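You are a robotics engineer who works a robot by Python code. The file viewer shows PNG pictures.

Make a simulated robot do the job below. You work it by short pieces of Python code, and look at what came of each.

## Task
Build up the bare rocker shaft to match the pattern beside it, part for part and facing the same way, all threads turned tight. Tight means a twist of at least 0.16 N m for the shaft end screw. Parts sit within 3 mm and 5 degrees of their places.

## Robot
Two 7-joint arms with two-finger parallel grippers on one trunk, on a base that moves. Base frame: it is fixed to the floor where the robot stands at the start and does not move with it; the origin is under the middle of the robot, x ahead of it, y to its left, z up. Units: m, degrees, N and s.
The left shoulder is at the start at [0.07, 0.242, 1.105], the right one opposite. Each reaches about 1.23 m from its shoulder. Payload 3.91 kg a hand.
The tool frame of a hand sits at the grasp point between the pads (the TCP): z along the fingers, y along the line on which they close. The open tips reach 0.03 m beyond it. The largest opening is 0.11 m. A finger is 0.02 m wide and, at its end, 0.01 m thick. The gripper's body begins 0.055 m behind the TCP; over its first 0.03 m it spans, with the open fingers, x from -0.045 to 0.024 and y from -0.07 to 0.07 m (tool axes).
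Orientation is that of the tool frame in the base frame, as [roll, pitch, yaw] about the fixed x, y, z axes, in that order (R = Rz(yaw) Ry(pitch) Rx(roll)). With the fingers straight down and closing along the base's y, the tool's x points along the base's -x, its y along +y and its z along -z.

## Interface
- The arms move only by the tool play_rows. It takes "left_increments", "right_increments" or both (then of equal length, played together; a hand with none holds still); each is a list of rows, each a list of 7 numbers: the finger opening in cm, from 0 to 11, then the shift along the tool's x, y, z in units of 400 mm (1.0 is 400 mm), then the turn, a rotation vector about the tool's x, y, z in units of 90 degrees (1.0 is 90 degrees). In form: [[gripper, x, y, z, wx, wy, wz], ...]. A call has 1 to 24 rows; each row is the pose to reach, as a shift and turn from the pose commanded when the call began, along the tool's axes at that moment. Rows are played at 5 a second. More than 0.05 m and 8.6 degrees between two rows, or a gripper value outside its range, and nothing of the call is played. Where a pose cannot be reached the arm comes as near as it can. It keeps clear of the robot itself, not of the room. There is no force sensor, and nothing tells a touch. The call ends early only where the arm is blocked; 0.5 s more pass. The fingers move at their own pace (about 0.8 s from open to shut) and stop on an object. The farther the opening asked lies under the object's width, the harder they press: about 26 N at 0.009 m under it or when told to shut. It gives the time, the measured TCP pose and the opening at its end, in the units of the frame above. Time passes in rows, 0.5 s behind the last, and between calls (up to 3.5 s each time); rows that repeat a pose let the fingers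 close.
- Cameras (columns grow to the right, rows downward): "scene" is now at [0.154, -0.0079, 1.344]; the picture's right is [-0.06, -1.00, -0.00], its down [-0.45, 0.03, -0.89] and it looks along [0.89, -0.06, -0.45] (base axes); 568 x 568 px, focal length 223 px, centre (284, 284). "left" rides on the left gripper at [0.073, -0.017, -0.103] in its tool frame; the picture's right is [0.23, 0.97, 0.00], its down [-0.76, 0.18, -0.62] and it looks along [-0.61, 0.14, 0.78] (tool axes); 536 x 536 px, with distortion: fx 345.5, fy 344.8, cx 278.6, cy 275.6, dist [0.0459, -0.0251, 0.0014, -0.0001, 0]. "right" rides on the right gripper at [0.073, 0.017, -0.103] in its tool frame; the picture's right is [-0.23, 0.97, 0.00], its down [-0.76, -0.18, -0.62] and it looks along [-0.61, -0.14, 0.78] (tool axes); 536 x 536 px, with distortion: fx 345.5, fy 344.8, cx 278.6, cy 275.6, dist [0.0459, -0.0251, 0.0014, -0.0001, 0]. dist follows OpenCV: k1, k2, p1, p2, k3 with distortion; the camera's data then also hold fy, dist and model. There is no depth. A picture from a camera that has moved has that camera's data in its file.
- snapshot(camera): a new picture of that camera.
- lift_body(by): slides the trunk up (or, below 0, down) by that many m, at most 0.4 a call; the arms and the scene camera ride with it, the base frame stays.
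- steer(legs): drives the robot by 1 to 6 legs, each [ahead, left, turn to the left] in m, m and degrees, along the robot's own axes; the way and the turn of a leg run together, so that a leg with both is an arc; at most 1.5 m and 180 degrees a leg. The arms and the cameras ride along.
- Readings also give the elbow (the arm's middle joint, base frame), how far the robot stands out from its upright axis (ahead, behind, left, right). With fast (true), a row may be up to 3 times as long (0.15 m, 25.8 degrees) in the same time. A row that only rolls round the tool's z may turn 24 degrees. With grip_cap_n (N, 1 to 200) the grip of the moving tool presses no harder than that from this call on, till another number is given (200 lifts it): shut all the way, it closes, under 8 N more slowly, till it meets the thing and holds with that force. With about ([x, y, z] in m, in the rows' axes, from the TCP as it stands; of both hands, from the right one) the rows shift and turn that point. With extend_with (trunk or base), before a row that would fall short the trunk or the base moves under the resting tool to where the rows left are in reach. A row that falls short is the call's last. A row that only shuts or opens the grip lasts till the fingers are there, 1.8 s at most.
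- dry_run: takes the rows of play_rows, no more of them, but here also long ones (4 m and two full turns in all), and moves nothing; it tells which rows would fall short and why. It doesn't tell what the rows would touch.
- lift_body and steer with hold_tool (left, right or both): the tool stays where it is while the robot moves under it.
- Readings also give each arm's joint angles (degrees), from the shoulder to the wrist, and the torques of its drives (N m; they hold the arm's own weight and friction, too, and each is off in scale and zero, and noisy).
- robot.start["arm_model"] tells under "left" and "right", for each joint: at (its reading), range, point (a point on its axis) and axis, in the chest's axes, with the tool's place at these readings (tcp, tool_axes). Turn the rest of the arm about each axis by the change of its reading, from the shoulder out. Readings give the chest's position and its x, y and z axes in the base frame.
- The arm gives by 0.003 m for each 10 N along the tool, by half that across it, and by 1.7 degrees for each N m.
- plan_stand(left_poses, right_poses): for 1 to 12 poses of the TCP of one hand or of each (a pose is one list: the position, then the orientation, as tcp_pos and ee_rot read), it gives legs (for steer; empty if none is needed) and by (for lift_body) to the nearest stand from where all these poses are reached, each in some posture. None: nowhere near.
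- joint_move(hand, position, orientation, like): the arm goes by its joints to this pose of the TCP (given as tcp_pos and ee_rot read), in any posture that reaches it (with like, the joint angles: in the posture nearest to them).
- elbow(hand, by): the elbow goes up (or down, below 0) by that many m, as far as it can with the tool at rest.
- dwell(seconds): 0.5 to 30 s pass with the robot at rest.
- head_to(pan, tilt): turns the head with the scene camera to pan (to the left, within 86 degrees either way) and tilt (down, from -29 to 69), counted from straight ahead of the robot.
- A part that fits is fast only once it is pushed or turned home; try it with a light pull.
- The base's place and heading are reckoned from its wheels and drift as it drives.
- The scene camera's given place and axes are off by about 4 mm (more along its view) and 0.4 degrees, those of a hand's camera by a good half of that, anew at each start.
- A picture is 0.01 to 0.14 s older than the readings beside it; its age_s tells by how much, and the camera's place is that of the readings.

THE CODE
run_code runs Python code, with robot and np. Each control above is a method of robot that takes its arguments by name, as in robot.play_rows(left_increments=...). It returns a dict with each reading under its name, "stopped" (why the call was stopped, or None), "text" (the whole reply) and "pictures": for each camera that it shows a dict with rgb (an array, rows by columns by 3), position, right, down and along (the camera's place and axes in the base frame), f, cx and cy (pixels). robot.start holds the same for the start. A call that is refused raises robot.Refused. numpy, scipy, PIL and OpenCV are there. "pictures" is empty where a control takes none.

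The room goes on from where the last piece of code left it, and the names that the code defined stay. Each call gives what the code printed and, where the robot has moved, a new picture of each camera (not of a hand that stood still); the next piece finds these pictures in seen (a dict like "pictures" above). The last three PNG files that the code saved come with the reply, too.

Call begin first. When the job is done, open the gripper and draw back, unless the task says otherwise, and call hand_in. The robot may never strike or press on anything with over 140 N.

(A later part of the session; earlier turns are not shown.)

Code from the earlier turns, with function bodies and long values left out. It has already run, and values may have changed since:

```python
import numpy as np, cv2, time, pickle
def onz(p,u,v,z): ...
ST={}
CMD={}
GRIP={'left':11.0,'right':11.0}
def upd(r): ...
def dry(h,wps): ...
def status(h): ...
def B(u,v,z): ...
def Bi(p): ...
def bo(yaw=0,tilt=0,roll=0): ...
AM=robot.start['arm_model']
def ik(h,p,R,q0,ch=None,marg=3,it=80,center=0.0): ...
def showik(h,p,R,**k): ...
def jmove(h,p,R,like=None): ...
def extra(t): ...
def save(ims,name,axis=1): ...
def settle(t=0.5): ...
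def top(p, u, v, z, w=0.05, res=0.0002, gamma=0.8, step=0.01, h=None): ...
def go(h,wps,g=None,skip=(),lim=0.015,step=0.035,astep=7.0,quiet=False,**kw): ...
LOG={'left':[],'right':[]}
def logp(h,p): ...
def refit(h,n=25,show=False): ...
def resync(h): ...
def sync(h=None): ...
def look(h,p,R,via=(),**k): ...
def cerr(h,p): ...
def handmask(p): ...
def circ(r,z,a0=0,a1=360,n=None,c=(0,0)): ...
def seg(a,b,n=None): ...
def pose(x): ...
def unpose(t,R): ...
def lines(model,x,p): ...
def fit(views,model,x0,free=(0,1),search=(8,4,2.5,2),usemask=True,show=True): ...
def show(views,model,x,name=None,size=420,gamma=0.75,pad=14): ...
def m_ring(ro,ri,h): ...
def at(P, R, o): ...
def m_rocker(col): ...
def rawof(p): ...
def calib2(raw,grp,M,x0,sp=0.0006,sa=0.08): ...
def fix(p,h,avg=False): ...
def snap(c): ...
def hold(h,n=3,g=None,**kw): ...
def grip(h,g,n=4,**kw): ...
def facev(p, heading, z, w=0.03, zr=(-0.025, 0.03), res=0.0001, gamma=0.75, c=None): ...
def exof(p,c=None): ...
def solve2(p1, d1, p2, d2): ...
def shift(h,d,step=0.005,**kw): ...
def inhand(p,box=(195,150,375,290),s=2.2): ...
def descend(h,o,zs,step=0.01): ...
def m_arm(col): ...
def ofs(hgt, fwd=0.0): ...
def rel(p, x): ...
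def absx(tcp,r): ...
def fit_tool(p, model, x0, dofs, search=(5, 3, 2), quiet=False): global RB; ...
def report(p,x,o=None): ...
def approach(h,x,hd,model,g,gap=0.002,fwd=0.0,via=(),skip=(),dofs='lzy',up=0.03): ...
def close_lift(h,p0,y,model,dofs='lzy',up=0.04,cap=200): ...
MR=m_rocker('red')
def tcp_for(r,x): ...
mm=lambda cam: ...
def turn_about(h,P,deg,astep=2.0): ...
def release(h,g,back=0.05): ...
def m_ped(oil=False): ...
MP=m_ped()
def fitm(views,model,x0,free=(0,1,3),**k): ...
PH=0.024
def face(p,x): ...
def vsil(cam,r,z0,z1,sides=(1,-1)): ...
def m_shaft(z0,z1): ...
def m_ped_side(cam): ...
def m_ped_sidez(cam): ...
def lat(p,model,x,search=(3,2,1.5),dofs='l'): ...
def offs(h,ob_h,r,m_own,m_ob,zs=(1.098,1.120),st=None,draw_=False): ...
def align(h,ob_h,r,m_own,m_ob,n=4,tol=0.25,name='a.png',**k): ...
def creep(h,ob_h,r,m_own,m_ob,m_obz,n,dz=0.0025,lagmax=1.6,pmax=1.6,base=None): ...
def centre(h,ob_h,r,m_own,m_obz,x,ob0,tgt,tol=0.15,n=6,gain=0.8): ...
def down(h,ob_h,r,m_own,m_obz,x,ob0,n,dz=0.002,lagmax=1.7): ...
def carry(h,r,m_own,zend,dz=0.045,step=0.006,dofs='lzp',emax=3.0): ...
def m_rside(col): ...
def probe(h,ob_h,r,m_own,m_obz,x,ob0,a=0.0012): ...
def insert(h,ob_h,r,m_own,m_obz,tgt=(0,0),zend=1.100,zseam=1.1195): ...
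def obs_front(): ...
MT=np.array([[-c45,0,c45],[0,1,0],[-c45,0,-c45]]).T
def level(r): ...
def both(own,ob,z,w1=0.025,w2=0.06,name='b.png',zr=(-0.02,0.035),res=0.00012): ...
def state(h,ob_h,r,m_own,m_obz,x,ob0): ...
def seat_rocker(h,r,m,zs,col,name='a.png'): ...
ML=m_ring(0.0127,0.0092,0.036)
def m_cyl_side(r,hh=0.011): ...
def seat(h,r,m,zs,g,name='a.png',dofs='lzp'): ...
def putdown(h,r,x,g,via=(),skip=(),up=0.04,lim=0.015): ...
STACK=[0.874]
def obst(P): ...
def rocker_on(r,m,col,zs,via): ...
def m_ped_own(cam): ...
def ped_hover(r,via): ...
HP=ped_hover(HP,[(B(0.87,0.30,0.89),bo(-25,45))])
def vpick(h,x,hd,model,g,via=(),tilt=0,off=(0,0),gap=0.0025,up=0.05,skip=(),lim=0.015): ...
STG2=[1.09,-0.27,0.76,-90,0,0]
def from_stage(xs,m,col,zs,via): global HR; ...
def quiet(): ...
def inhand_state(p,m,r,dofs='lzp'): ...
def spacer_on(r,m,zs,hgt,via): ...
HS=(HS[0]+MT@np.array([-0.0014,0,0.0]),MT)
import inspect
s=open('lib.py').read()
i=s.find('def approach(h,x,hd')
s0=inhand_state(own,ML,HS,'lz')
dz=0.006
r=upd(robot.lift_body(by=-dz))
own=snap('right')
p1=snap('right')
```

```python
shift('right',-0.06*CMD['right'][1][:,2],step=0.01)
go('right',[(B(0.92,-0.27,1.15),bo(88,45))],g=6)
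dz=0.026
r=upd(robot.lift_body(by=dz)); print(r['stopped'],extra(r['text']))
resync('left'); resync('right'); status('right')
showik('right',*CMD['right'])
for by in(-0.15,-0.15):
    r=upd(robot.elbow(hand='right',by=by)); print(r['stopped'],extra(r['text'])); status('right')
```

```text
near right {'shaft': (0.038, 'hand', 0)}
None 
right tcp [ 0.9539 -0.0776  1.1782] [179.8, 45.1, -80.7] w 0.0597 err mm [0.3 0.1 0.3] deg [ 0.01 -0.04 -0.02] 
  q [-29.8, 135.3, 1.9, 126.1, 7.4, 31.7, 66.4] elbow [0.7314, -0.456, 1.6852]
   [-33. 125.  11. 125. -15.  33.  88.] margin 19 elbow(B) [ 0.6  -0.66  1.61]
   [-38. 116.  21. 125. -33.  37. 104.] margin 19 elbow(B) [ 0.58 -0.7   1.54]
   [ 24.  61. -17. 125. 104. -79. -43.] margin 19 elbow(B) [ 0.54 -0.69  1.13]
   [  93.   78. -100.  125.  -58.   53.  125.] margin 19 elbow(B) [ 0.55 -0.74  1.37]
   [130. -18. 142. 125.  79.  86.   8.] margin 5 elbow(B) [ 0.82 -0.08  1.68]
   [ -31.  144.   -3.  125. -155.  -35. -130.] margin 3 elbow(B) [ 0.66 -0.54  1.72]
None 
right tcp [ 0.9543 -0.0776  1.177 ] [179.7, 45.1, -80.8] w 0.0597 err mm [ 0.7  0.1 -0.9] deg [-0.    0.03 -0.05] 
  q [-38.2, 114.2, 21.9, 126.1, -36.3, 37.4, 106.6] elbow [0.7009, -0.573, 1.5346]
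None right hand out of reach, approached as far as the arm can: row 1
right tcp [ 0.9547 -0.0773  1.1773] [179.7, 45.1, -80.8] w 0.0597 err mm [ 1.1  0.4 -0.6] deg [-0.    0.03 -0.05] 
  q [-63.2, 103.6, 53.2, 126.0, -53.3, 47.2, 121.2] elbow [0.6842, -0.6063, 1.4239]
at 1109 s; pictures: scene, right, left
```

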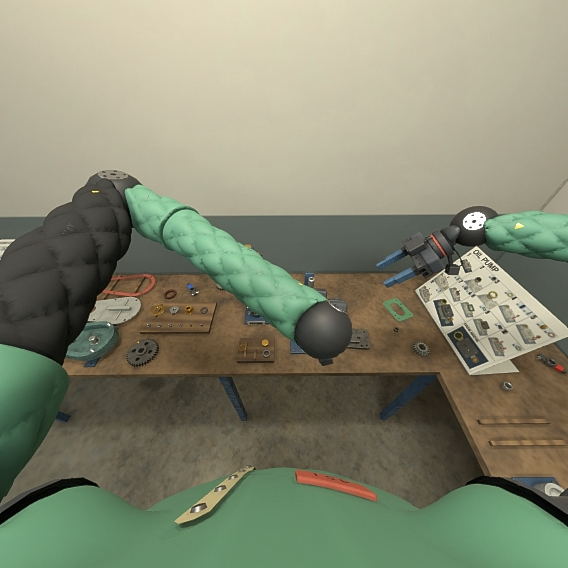

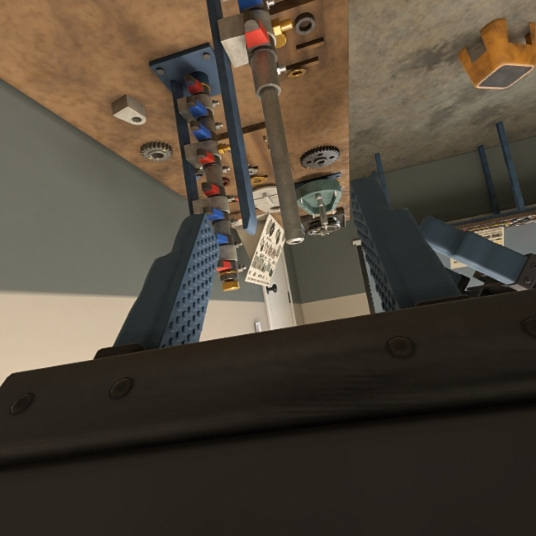

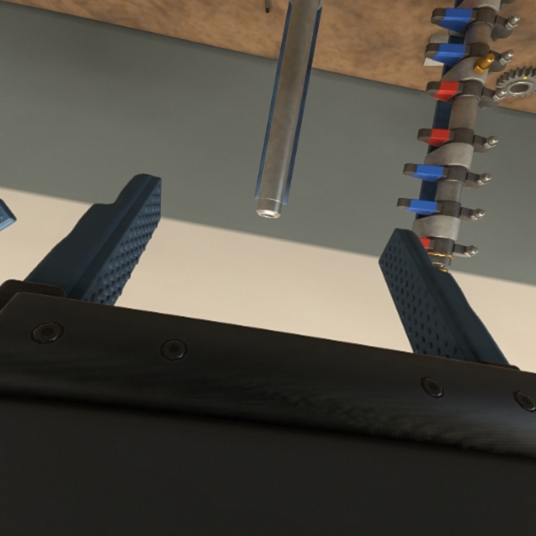

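```python
for hd in(30,-150):
    print('RedC',hd); showik('right',B(0.846,-0.985,0.80),bo(hd,0))
print('STG2 put'); 
for hd in(90,-90): print(hd); showik('right',B(1.09,-0.27,0.80),bo(hd,0))
print('STG2 pick'); showik('right',B(1.09,-0.29,0.79),bo(90,45))
print('shaft'); showik('right',B(0.937,-0.08,1.0),bo(90,45))
print('free'); showik('right',B(0.70,-0.45,1.15),bo(30,10))
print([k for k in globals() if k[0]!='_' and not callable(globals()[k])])
```

```text
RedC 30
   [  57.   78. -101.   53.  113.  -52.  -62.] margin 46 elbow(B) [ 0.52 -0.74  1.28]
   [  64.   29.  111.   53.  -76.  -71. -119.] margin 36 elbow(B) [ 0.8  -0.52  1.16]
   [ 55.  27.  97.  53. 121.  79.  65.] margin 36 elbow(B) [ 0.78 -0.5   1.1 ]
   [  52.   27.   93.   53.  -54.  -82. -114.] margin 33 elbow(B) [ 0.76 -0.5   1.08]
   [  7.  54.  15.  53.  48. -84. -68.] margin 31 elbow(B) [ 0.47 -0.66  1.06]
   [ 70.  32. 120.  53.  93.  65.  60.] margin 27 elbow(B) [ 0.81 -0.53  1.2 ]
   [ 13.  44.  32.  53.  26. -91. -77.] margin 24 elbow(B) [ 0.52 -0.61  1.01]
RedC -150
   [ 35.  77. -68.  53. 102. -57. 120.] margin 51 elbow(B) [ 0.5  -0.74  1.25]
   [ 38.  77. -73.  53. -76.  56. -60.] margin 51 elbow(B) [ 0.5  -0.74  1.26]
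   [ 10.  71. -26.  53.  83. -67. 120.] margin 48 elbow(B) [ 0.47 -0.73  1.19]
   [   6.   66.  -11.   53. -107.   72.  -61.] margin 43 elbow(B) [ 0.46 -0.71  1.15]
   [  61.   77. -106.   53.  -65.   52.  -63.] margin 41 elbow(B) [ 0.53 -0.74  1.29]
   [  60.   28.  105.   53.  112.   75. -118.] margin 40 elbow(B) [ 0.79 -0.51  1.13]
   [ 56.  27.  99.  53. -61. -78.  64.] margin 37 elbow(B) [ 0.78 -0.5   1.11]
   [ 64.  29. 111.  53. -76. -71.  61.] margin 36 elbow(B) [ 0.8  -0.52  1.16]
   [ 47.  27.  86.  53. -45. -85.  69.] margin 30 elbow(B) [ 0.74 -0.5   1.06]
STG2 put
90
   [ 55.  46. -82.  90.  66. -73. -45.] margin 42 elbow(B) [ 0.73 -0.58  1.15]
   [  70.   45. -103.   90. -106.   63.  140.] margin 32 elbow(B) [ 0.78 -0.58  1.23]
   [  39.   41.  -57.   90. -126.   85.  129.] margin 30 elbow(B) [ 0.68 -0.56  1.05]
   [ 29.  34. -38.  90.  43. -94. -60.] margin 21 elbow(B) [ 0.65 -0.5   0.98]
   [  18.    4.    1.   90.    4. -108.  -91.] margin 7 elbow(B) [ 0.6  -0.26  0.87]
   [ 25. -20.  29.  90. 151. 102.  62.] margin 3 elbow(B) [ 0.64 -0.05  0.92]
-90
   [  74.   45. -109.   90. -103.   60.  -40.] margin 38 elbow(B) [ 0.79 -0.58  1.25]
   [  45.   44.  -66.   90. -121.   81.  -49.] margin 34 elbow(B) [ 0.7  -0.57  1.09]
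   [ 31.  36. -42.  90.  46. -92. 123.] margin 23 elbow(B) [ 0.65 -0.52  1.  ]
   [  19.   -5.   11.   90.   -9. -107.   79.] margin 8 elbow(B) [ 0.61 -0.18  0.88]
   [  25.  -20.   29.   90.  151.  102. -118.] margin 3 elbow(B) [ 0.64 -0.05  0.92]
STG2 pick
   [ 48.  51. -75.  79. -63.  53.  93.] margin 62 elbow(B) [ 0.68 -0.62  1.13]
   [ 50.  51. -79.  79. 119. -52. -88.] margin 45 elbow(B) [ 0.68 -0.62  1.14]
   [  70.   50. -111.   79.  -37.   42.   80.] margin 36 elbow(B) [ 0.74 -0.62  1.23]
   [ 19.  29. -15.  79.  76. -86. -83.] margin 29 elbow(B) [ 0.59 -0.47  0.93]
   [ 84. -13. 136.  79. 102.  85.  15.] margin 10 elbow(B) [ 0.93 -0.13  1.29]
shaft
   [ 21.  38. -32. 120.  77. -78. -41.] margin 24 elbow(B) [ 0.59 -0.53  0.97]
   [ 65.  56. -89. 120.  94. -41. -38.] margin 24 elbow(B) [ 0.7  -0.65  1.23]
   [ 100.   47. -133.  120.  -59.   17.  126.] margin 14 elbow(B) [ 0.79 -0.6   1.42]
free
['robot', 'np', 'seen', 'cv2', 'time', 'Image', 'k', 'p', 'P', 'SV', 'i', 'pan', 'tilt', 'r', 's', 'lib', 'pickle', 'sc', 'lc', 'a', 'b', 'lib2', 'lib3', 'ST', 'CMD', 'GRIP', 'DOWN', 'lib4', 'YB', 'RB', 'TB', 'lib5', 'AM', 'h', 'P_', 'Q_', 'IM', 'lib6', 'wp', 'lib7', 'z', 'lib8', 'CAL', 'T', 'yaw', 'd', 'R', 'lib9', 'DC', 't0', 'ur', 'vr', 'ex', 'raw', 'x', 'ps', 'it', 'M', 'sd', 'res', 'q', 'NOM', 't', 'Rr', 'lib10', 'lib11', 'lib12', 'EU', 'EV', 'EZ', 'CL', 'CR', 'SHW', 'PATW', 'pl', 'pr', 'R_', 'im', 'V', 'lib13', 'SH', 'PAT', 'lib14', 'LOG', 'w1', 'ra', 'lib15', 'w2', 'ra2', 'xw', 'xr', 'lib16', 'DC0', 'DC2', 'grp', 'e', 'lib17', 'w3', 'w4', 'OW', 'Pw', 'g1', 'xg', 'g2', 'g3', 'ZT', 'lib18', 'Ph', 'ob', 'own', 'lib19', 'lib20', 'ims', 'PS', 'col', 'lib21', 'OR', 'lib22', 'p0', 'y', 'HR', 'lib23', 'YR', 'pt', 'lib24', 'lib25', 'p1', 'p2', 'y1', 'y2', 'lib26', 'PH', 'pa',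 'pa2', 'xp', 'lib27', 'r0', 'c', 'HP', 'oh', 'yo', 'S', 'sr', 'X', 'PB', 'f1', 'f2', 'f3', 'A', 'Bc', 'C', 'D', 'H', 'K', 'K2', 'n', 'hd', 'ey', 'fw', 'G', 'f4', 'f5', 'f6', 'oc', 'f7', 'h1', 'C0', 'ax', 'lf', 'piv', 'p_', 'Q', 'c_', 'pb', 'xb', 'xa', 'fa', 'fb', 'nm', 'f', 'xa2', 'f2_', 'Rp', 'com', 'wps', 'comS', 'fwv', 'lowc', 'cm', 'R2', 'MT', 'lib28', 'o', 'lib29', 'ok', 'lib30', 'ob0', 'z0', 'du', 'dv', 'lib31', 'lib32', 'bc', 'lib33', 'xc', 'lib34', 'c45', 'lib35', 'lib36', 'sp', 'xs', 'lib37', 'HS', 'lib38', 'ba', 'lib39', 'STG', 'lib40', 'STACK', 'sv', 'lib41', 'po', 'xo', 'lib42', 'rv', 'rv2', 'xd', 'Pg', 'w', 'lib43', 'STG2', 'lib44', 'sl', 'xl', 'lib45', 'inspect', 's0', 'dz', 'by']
at 1109 s; pictures: none, as the robot has not moved
```

```python
resync('right')
r=upd(robot.elbow(hand='right',by=0.1)); print(r['stopped'],extra(r['text'])); resync('right')
go('right',[(B(0.80,-0.45,1.22),bo(70,25))],g=6); status('right')
q,e=ik('right',B(0.78,-0.52,1.2),bo(50,10),[65,60,-95,100,100,-50,-50],center=15); print(q.round(0),e)
r=jmove('right',B(0.78,-0.52,1.2),bo(50,10),like=q); print(extra(r['text'])); resync('right'); status('right')
```

```text
None 
right tcp [ 0.8766 -0.2778  1.2213] [-179.7, 24.7, -98.0] w 0.0597 err mm [ 1.5 -0.9  1.3] deg [-0.34 -0.23  0.07] 
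  q [-24.2, 69.5, 40.1, 133.9, -79.7, 92.8, 144.8] elbow [0.4943, -0.6425, 1.2063]
[ 70. 105. -71. 133.  97. -77. -22.] 3.289199677232481e-05

right tcp [ 0.8695 -0.35    1.2   ] [-180.0, 10.1, -118.3] w 0.0597 err mm [-0.2  0.5 -0.4] deg [-0.    0.1  -0.04] 
  q [69.8, 105.8, -70.7, 133.8, 97.0, -76.5, -21.9] elbow [0.4419, -0.6713, 1.4269]
at 1122 s; pictures: scene, right
```

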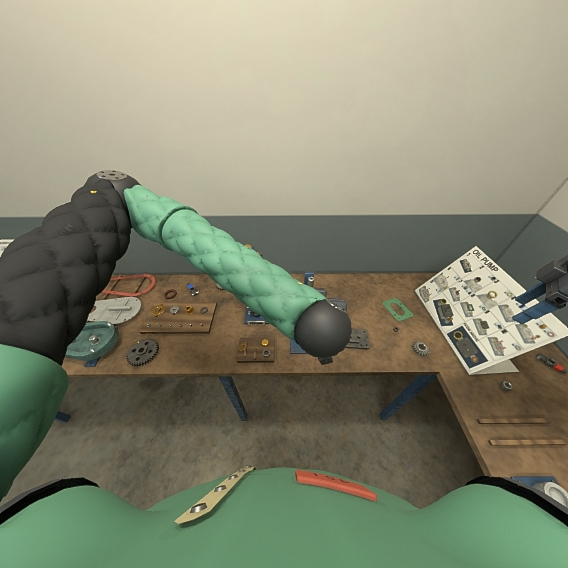

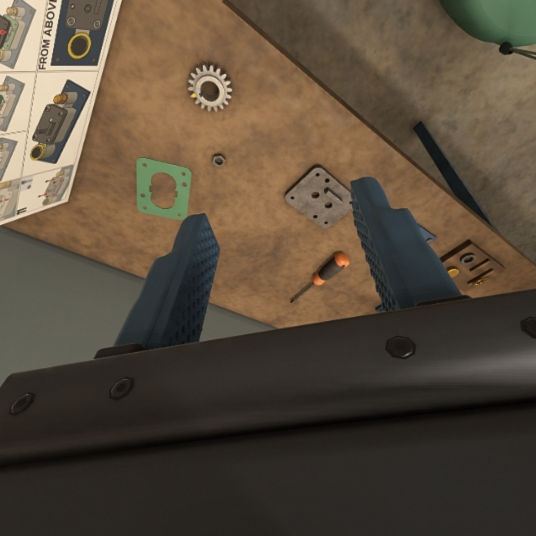

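```python
p=look('right',B(0.84,-0.965,0.90),bo(20,0),via=[(B(0.73,-0.80,1.15),bo(25,0)),(B(0.78,-0.95,1.02),bo(20,0))],g=7); status('right')
save([top(p,0.846,-0.985,0.775,w=0.06,res=0.00025),top(p,0.973,-0.923,0.775,w=0.06,res=0.00025)],'a.png')
```

```text
near right {'wall': (0.038, 'hand', 18)}
right tcp [ 1.0209 -0.7731  0.8985] [180.0, -0.4, -147.9] w 0.0696 err mm [-0.3 -0.4 -1.1] deg [-0.16  0.23  0.06] 
  q [55.6, 87.7, -87.2, 68.2, 101.0, -60.2, -42.9] elbow [0.593, -0.6462, 1.3397]
at 1127 s; pictures: scene, right, a.png
```

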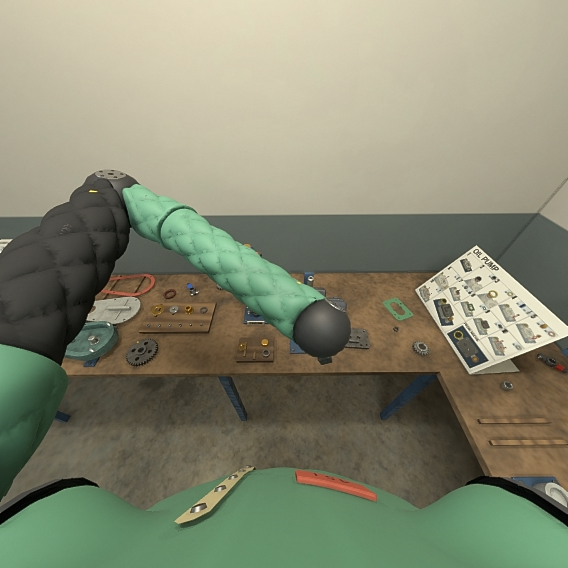

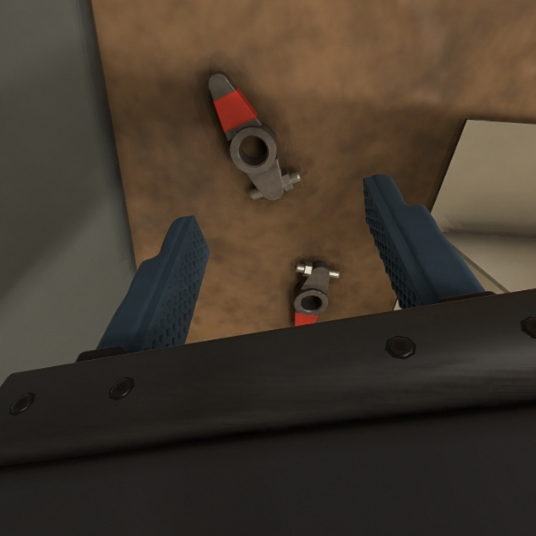

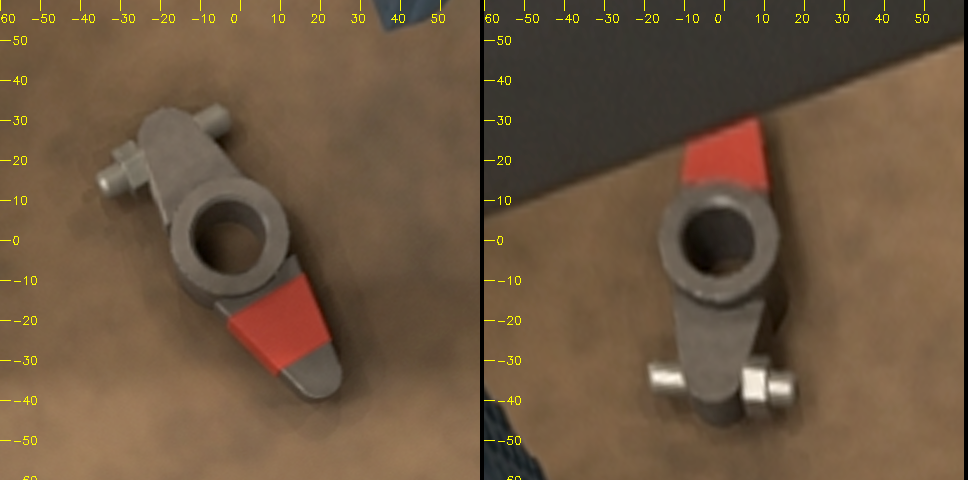

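```python
xc=fit([p],MR,[0.8467,-0.9825,0.76,-150,0,0],free=(0,1,3)); xrb=fit([p],MR,[0.973,-0.9215,0.76,-3,0,0],free=(0,1,3))
r,ims=vpick('right',xc,xc[3]+180,MR,4.6,lim=0.012); save(show([p],MR,xc,size=330)+ims,'a.png'); status('right'); HV=r
```

```text
fit [ 846.  -982.1  760.  -146.4    0.     0. ] res px 0.28 n 163
fit [ 970.4 -922.2  760.    -3.     0.     0. ] res px 0.24 n 126
near right {'wall': (0.024, 'hand', 1)}
fit [ 845.3 -982.   760.  -146.5    0.     0. ] res px 0.35 n 163
fit [ 845.3 -983.2  760.  -146.4    0.     0. ] res px 0.30 n 163
tool [-0.7 -1.5 34.1]
fit [ 843.9 -982.8  808.6 -146.8   -0.2   -0.2] res px 0.22 n 146
held [-1.   0.2 34.1] 0.0296 0.0296
right tcp [ 1.0267 -0.7902  0.8419] [-180.0, 0.0, -134.7] w 0.0296 err mm [-1.9 -1.4 -0.6] deg [-0.   -0.   -0.11] 
  q [55.6, 83.3, -92.5, 60.7, 106.1, -55.9, -61.0] elbow [0.622, -0.6373, 1.3106]
at 1135 s; pictures: scene, right, a.png
```

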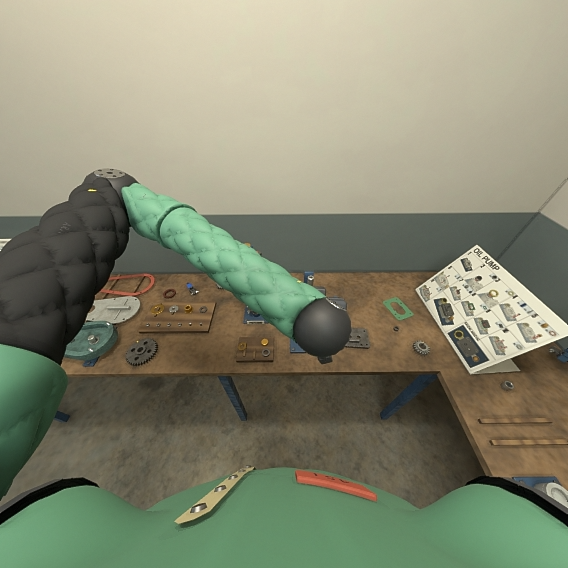

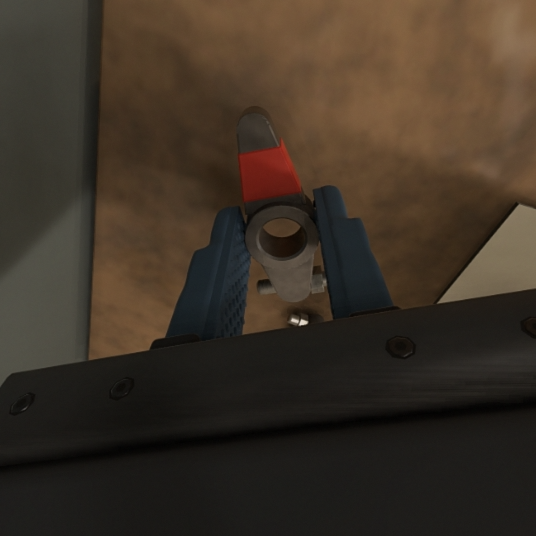

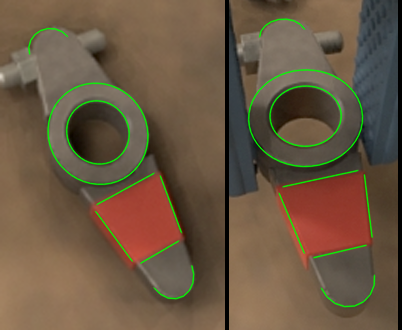

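```python
via=[(B(0.80,-0.96,0.95),bo(30,0)),(B(0.74,-0.90,1.10),bo(35,0)),(B(0.76,-0.68,1.12),bo(50,0)),(B(0.98,-0.42,1.05),bo(80,0)),(B(1.09,-0.28,0.90),bo(90,0))]
p=putdown('right',HV,STG2,4.6,via=via); status('right')
xs=fit([p],MR,STG2,free=(0,1,3)); show([p],MR,xs,'a.png',size=330)
```

```text
near right {'wall': (0.029, 'hand', 0)}
right tcp [ 1.1207 -0.0417  0.8393] [179.8, -0.3, -78.0] w 0.0458 err mm [-2.   0.6 -0.3] deg [-0.23 -0.1   0.02] 
  q [57.6, 48.2, -81.1, 94.5, 66.7, -76.5, -43.0] elbow [0.8336, -0.4346, 1.1685]
fit [1087.  -269.5  760.   -90.9    0.     0. ] res px 0.47 n 163
at 1150 s; pictures: scene, right, a.png
```

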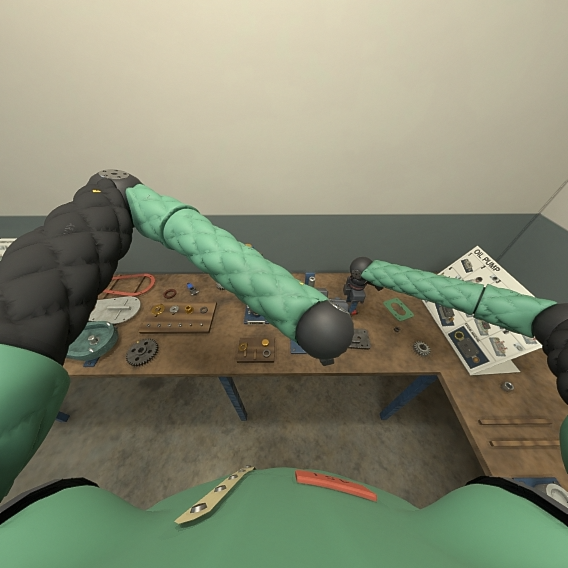

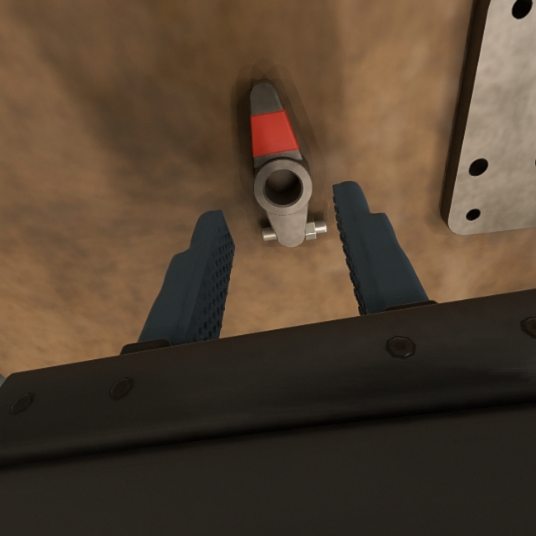

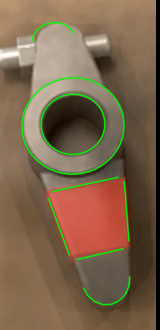

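```python
print(Bi(CMD['left'][0]))
ok=from_stage(xs,MR,'red',0.9695,via=[(B(1.087,-0.285,0.86),bo(90,25))]); print(ok); status('right')
```

```text
[ 0.8146 -0.0548  1.1664]
in hand: fwd 0.3 left -1.2 base above corner -11.2 | yaw 179.7 pitch -0.0 roll -0.0
err (array([-0.5, -0.4,  0.7]), array([ 0.04,  0.02, -0.04]))
in hand: fwd 0.4 left -0.1 base above corner -3.3 | yaw 179.6 pitch -0.0 roll 0.0
in hand: fwd 0.4 left 0.2 base above corner -3.6 | yaw 179.7 pitch -0.0 roll 0.0
width 0.0294 0.0294
hover [-0.81  0.29]
 centre 1131.2 [-0.78  0.33]
 centre 1131.2 [0.65 0.89]
 centre 1131.5 [-0.02  0.67]
 down z 1128.2 lag -0.9 [-0.56  0.43] [ 0.23 -0.27]
 down z 1126.9 lag 0.2 [-0.57  0.25] [ 0.22 -0.24]
 down z 1124.4 lag 0.1 [-0.59  0.39] [ 0.2  -0.22]
 down z 1122.1 lag 0.2 [-0.41  1.13] [ 0.22 -0.25]
 down z 1119.1 lag -0.4 [-0.78  0.82] [ 0.2  -0.22]
 centre 1119.2 [-0.8  0.8]
 centre 1119.1 [-0.19  0.56]
 centre 1119.1 [0.46 0.3 ]
 centre 1119.1 [0.51 0.34]
 centre 1118.4 [-0.79  0.31]
 down z 1117.1 lag 0.7 [-0.76  0.51] [ 0.16 -0.17]
 down z 1114.5 lag 0.1 [-0.1   0.64] [ 0.16 -0.15]
 down z 1112.5 lag 0.1 [0.17 0.35] [ 0.12 -0.1 ]
 down z 1111.8 lag 1.4 [-0.03  0.65] [ 0.15 -0.17]
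 down z 1107.8 lag -0.2 [0.24 0.43] [ 0.27 -0.32]
 down z 1104.0 lag -0.1 [-0.01  0.63] [ 0.34 -0.41]
 down z 1100.0 lag -0.3 [-0.2   0.58] [ 0.36 -0.46]
True
 z cmd 1030.0 err [ 0.   0.3 -0.1] slip -0.01 pitch 0.03 0.0294
 z cmd 975.5 err [ 0.1  0.1 -0.1] slip -0.04 pitch 0.07 0.0294
before [936.5 -63.5 975.6 -87.5]
seated [935.4 -62.6 970.7 -88.3] [-1.1  1.1  0.8]
released [937.  -63.  969.9 -88.6]
True
right tcp [0.9416 0.0819 1.0375] [179.8, 45.1, -77.1] w 0.0376 err mm [-0.2  0.7  0.2] deg [ 0.07  0.16 -0.15] 
  q [51.1, 58.1, -67.3, 122.4, 94.3, -53.5, -40.3] elbow [0.7724, -0.5123, 1.1848]
at 1197 s; pictures: scene, right, c.png, b.png, a.png
```

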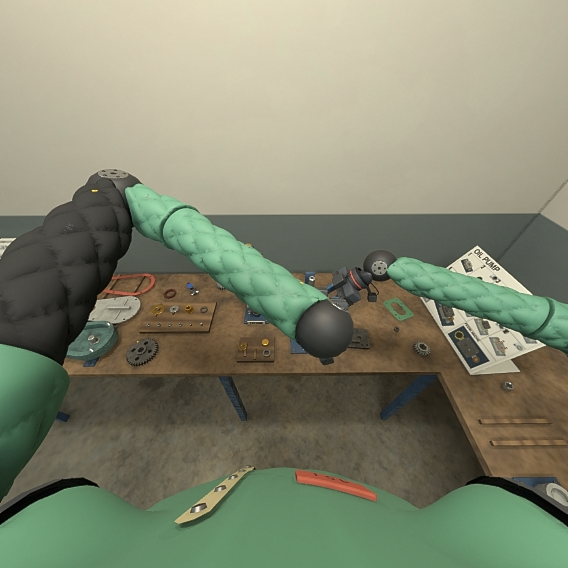

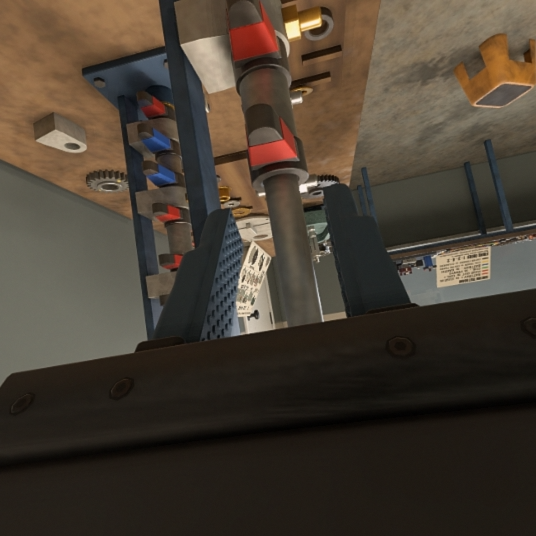

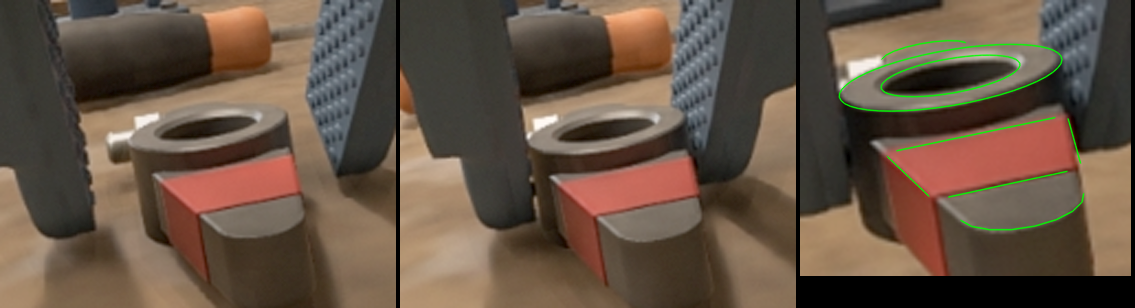

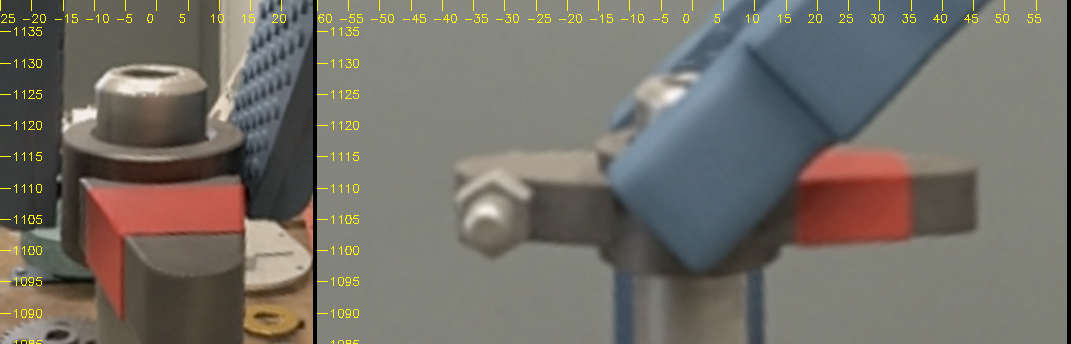

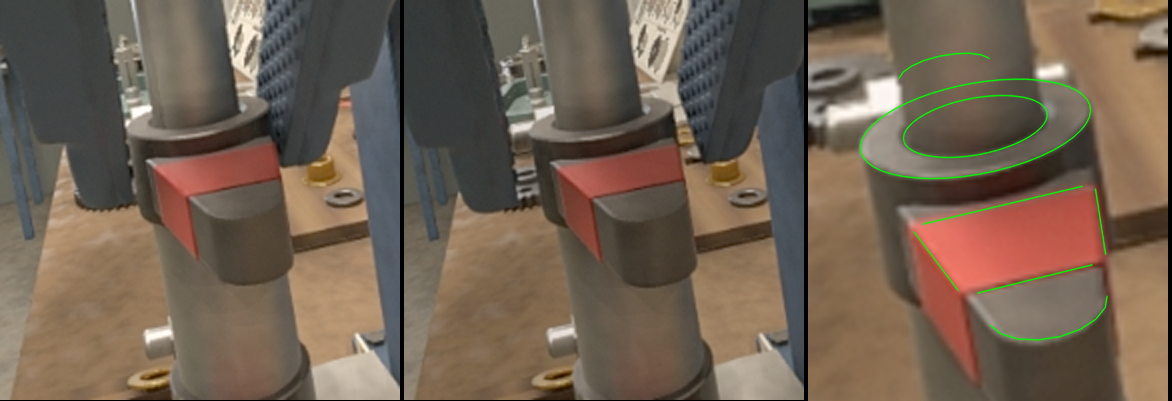

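```python
go('right',[(B(0.937,-0.17,1.08),bo(90,45)),(B(0.93,-0.26,1.17),bo(90,30))],g=8)
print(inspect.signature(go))
p=look('left',B(1.20,0.27,0.92),bo(-80,10),via=[(B(0.82,-0.05,0.94),bo(-5,45)),(B(0.84,0.22,0.93),bo(-15,35)),(B(1.02,0.33,0.95),bo(-50,20))],g=8); status('left')
save([top(p,1.23,0.17,0.785,w=0.06,res=0.00025)],'a.png')
```

```text
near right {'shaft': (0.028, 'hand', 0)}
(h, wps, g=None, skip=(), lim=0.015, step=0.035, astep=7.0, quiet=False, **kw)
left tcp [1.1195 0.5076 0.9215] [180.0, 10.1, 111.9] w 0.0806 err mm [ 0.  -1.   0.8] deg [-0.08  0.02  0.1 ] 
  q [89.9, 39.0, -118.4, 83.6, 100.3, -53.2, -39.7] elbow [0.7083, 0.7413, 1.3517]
at 1207 s; pictures: scene, right, left, a.png
```

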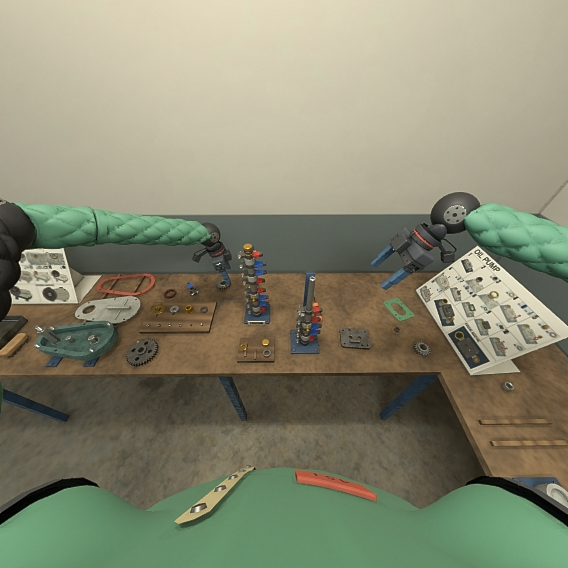

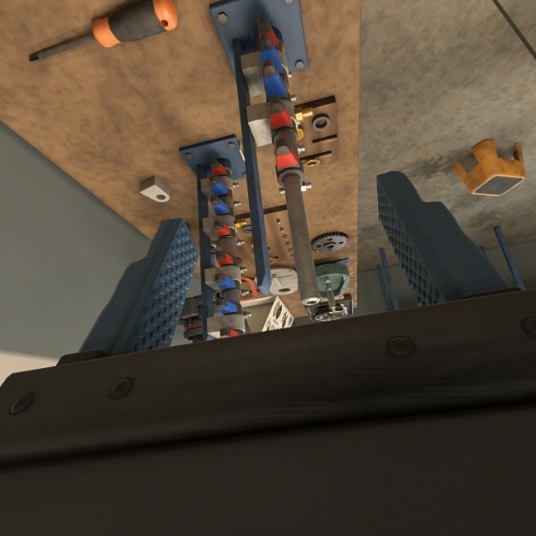

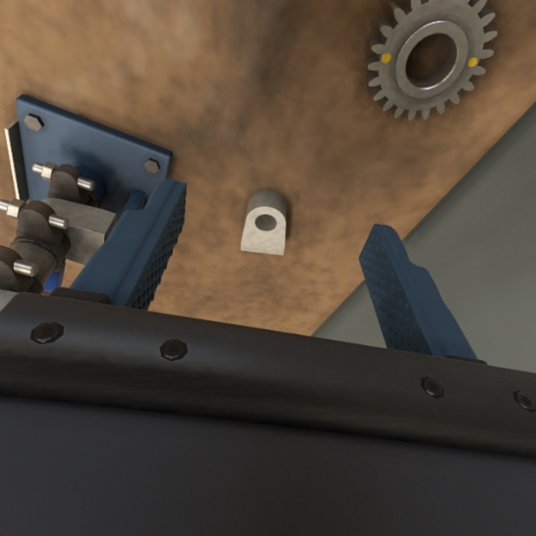

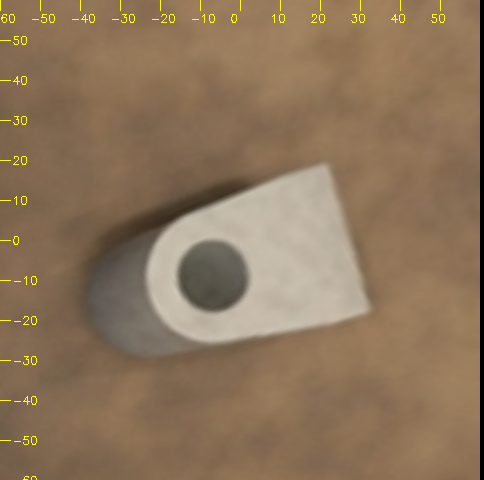

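```python
print('gear',Bi(onz(p,430,57,0.775)),Bi(onz(p,372,57,0.775)))
x=fit([p],MP,[1.221,0.177,0.76,-74,0,0],free=(0,1,3)); im=show([p],MP,x,size=330)
p0,y=approach('left',x,x[3],MP,5.0,dofs='lz',up=0.035,gap=0.0008,fwd=0.0095)
y=fit_tool(p0,MP,y,'flz'); report(p0,y); save(im+show([p0],MP,y,size=330),'a.png'); status('left')
```

```text
gear [1.2651 0.3233 0.775 ] [1.2346 0.3101 0.775 ]
fit [1221.3  176.   760.   -73.8    0.     0. ] res px 0.25 n 141
in hand: fwd 9.1 left -0.7 base above corner -8.7 | yaw -0.2 pitch -0.1 roll -0.1
err (array([ 1.1,  0.8, -0.9]), array([0.14, 0.02, 0.25]))
in hand: fwd 10.0 left 0.1 base above corner -0.8 | yaw -0.2 pitch -0.1 roll -0.0
in hand: fwd 12.4 left 0.4 base above corner -1.2 | yaw -0.2 pitch -0.1 roll -0.0
left tcp [1.1485 0.4433 0.7886] [-180.0, 44.9, 118.2] w 0.0505 err mm [ 0.5  1.  -0.8] deg [0.09 0.05 0.24] 
  q [62.7, 38.0, -94.4, 71.3, 122.9, -33.7, -69.8] elbow [0.6642, 0.723, 1.1658]
at 1212 s; pictures: scene, left, a.png
```

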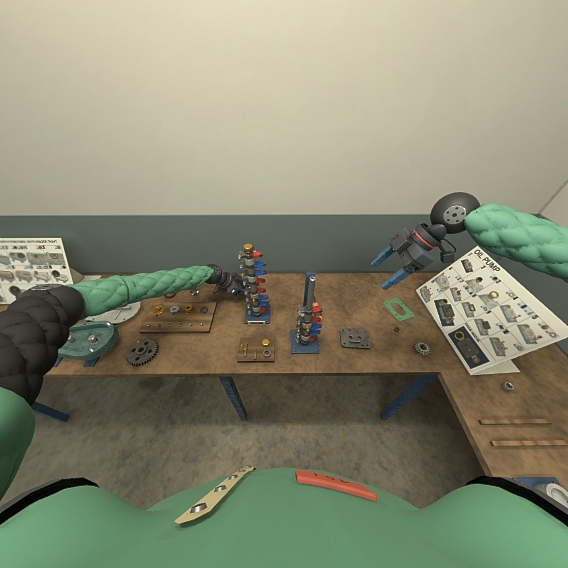

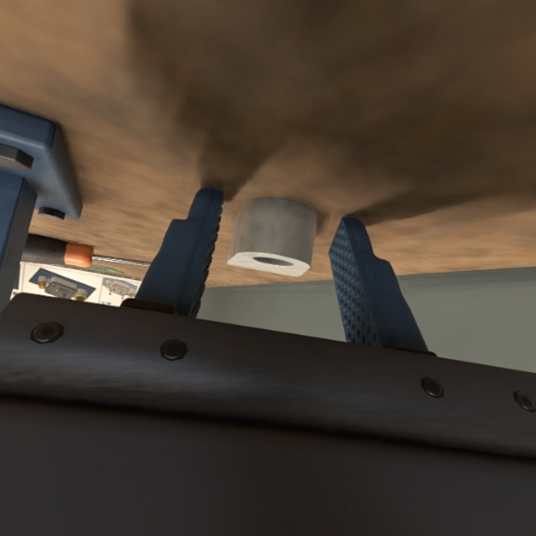

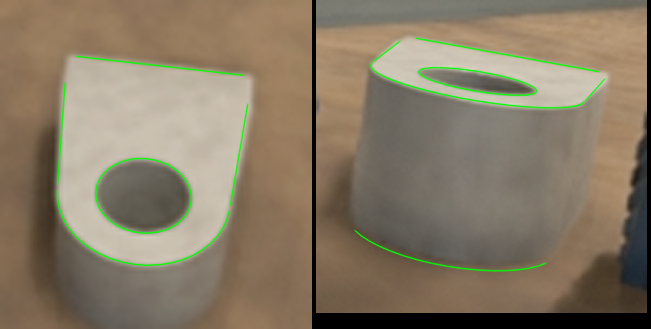

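```python
print('prev HP',(MT.T@(HP[0]-np.array([0.0105,0,0.030]))*1000).round(1),PH)
p,y2,ims=close_lift('left',p0,y,MP,dofs='lzp'); save(ims+show([p],MP,y2,size=330),'a.png')
HP=(rel(p,y2)[0],MT); print((MT.T@(HP[0]-np.array([0.0105,0,0.030]))*1000).round(1))
```

```text
prev HP [11.   0.1 -2.3] 0.024
in hand: fwd 12.4 left -0.1 base above corner -1.2 | yaw -0.2 pitch -0.2 roll -0.0
width 0.0327 0.0327
[12.4 -0.1 -1.2]
at 1216 s; pictures: scene, left, a.png
```

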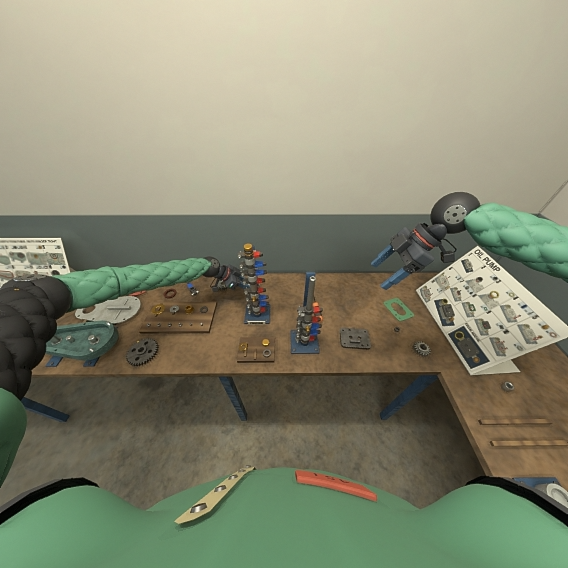

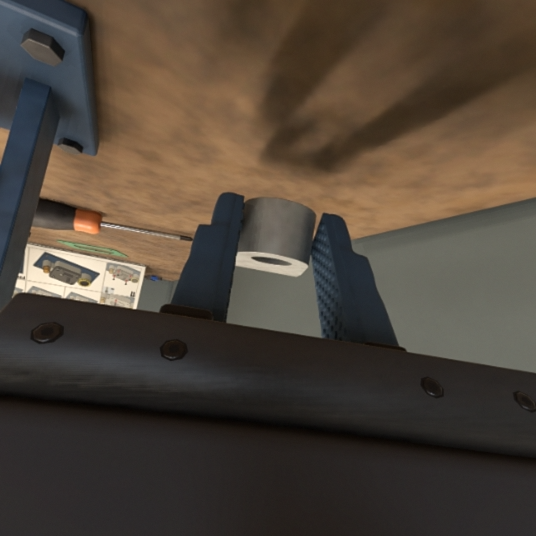

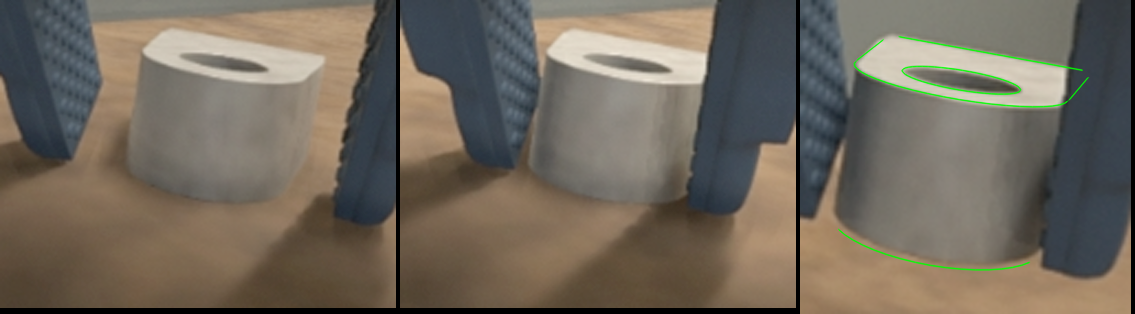

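```python
via=[(B(1.20,0.27,0.90),bo(-70,45)),(B(1.02,0.30,0.93),bo(-45,45)),(B(0.84,0.20,0.93),bo(-10,45)),(B(0.825,0.03,0.95),bo(0,45))]
HP=ped_hover(HP,via); status('left')
```

```text
fit [ 938.2  -63.8 1135.3   -0.4    0.1   -0. ] res px 0.26 n 141
hover [ 1.16 -0.72] in hand (np.float64(-0.35953087545947693), np.float64(0.5326452269034228))
left tcp [0.9048 0.1267 1.1594] [179.9, 44.9, -167.8] w 0.0327 err mm [ 0.1  2.2 -2. ] deg [0.05 0.11 0.14] 
  q [86.8, 19.9, -97.1, 131.4, 39.9, -102.8, 109.2] elbow [0.8171, 0.598, 1.3414]
at 1234 s; pictures: scene, right, left, a.png, b.png
```

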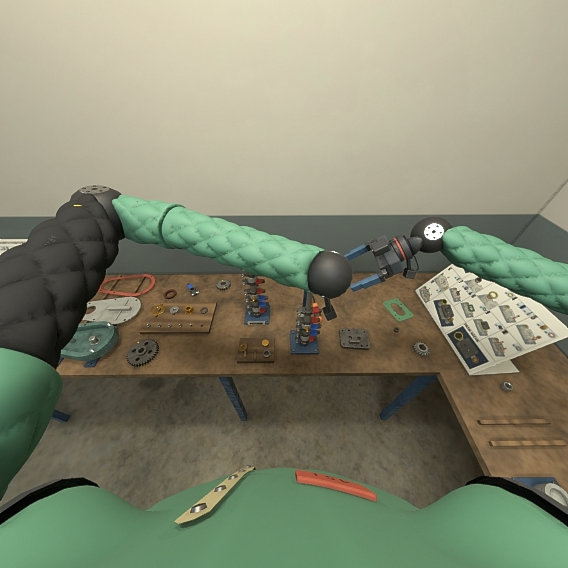

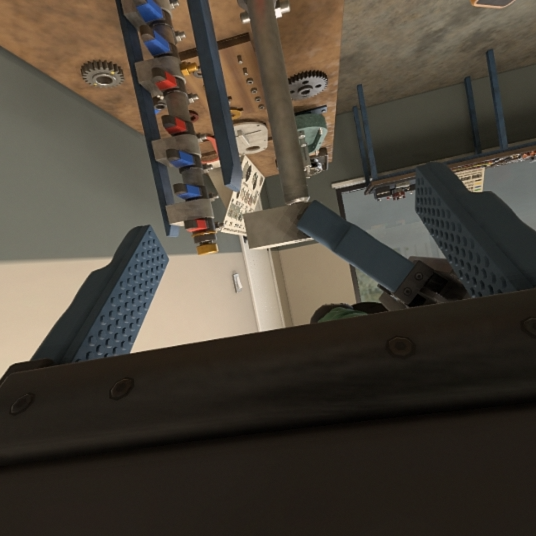

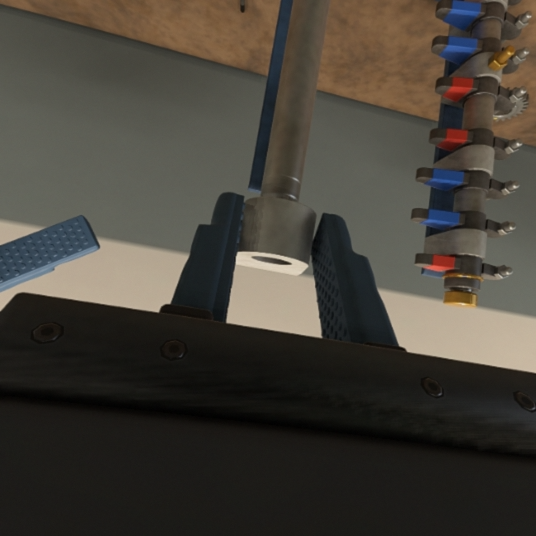

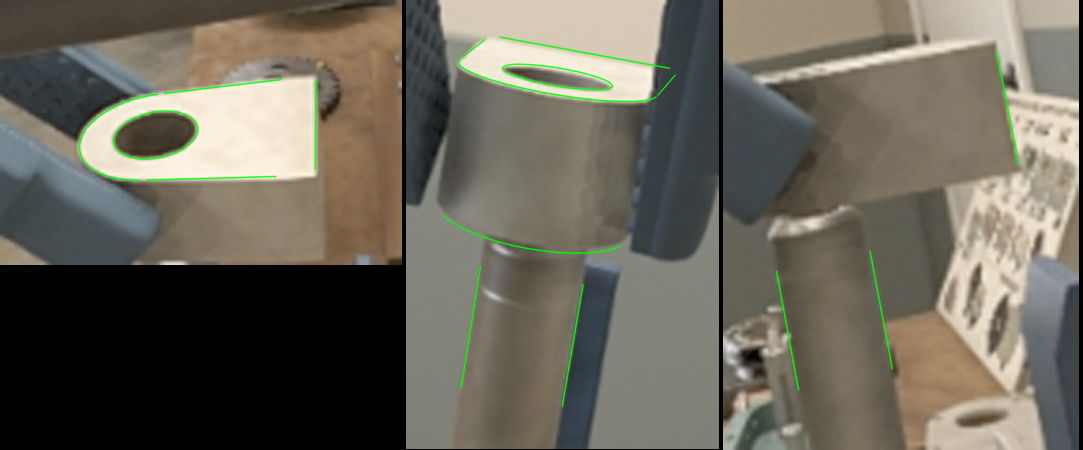

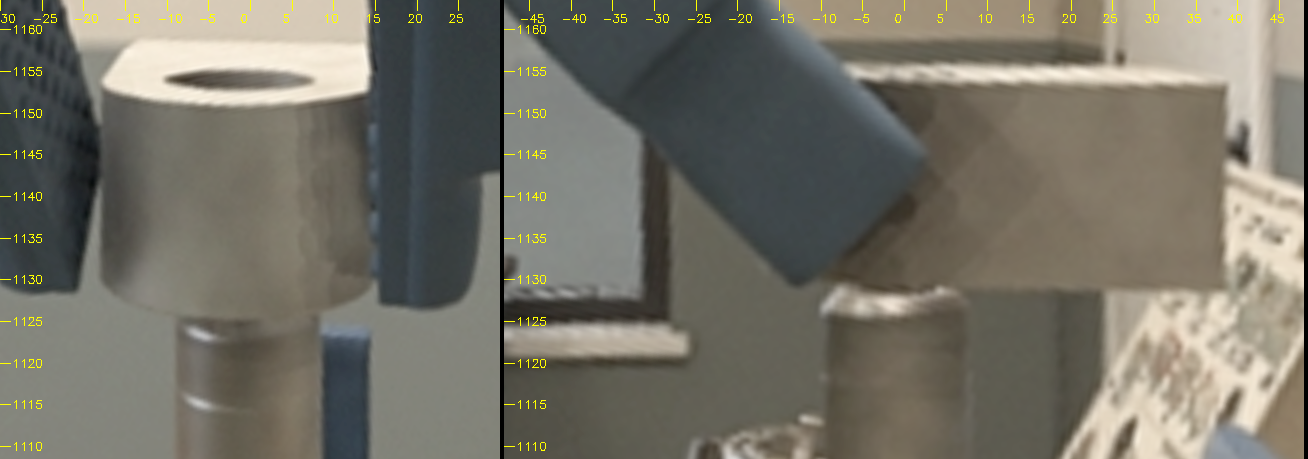

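```python
shift('left',[0,0,0.001]); own,ob,ok=insert('left','right',HP,MP,m_ped_sidez,tgt=(0.35,-0.45),zend=1.092); print(ok); both(own,ob,1.10,w1=0.03,w2=0.048,res=0.00016)
```

```text
centre 1132.2 [ 1.44 -0.16]
 centre 1131.8 [-0.25 -1.24]
 centre 1131.1 [-0.31 -0.62]
 centre 1131.9 [1.13 0.03]
 centre 1131.0 [ 1.   -0.39]
 down z 1129.3 lag 0.9 [ 0.91 -0.76] [-0.35  0.74]
 down z 1126.9 lag 1.0 [ 0.84 -0.6 ] [-0.33  0.73]
 down z 1123.8 lag 0.6 [ 0.77 -0.29] [-0.32  0.7 ]
 down z 1120.8 lag 0.2 [ 0.54 -1.07] [-0.31  0.62]
 down z 1119.1 lag 1.1 [ 0.49 -1.48] [-0.3   0.63]
 centre 1119.1 [ 0.48 -1.5 ]
 centre 1118.5 [ 0.46 -0.91]
 centre 1118.8 [ 0.45 -0.29]
 down z 1118.1 lag 1.3 [-0.03 -0.13] [-0.3   0.69]
 down z 1118.3 lag 3.6 [0.04 0.12] [-0.3  -0.18]
HALT
 play 0 [-0.54  0.38]
 play 1 [-0.61  0.31]
 new target [-0.0809 -0.1498]
 centre 1119.6 [ 0.25 -0.03]
 centre 1120.0 [ 0.15 -0.47]
 centre 1120.0 [ 0.15 -0.42]
 centre 1120.4 [0.21 0.14]
 centre 1120.0 [-0.07 -0.62]
 down z 1118.1 lag 0.1 [-0.08 -0.56] [-0.26 -0.28]
 down z 1118.3 lag 2.2 [-0.1  -0.66] [-0.28 -0.24]
HALT
 play 0 [-0.41  1.08]
 play 1 [-1.5  -0.06]
 new target [ 0.3304 -0.7797]
 centre 1120.4 [-0.35 -0.32]
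 centre 1119.9 [ 0.51 -0.58]
 centre 1119.8 [ 0.58 -0.57]
 centre 1119.9 [ 0.56 -0.58]
 centre 1119.8 [ 0.56 -0.56]
 down z 1118.3 lag 0.5 [0.63 0.05] [-0.26 -0.2 ]
 down z 1118.4 lag 2.6 [ 0.49 -0.06] [-0.27 -0.16]
HALT
 play 0 [-0.6   1.05]
 play 1 [-1.55  0.15]
 new target [ 0.2232 -0.7015]
False
at 1288 s; pictures: scene, left, b.png
```

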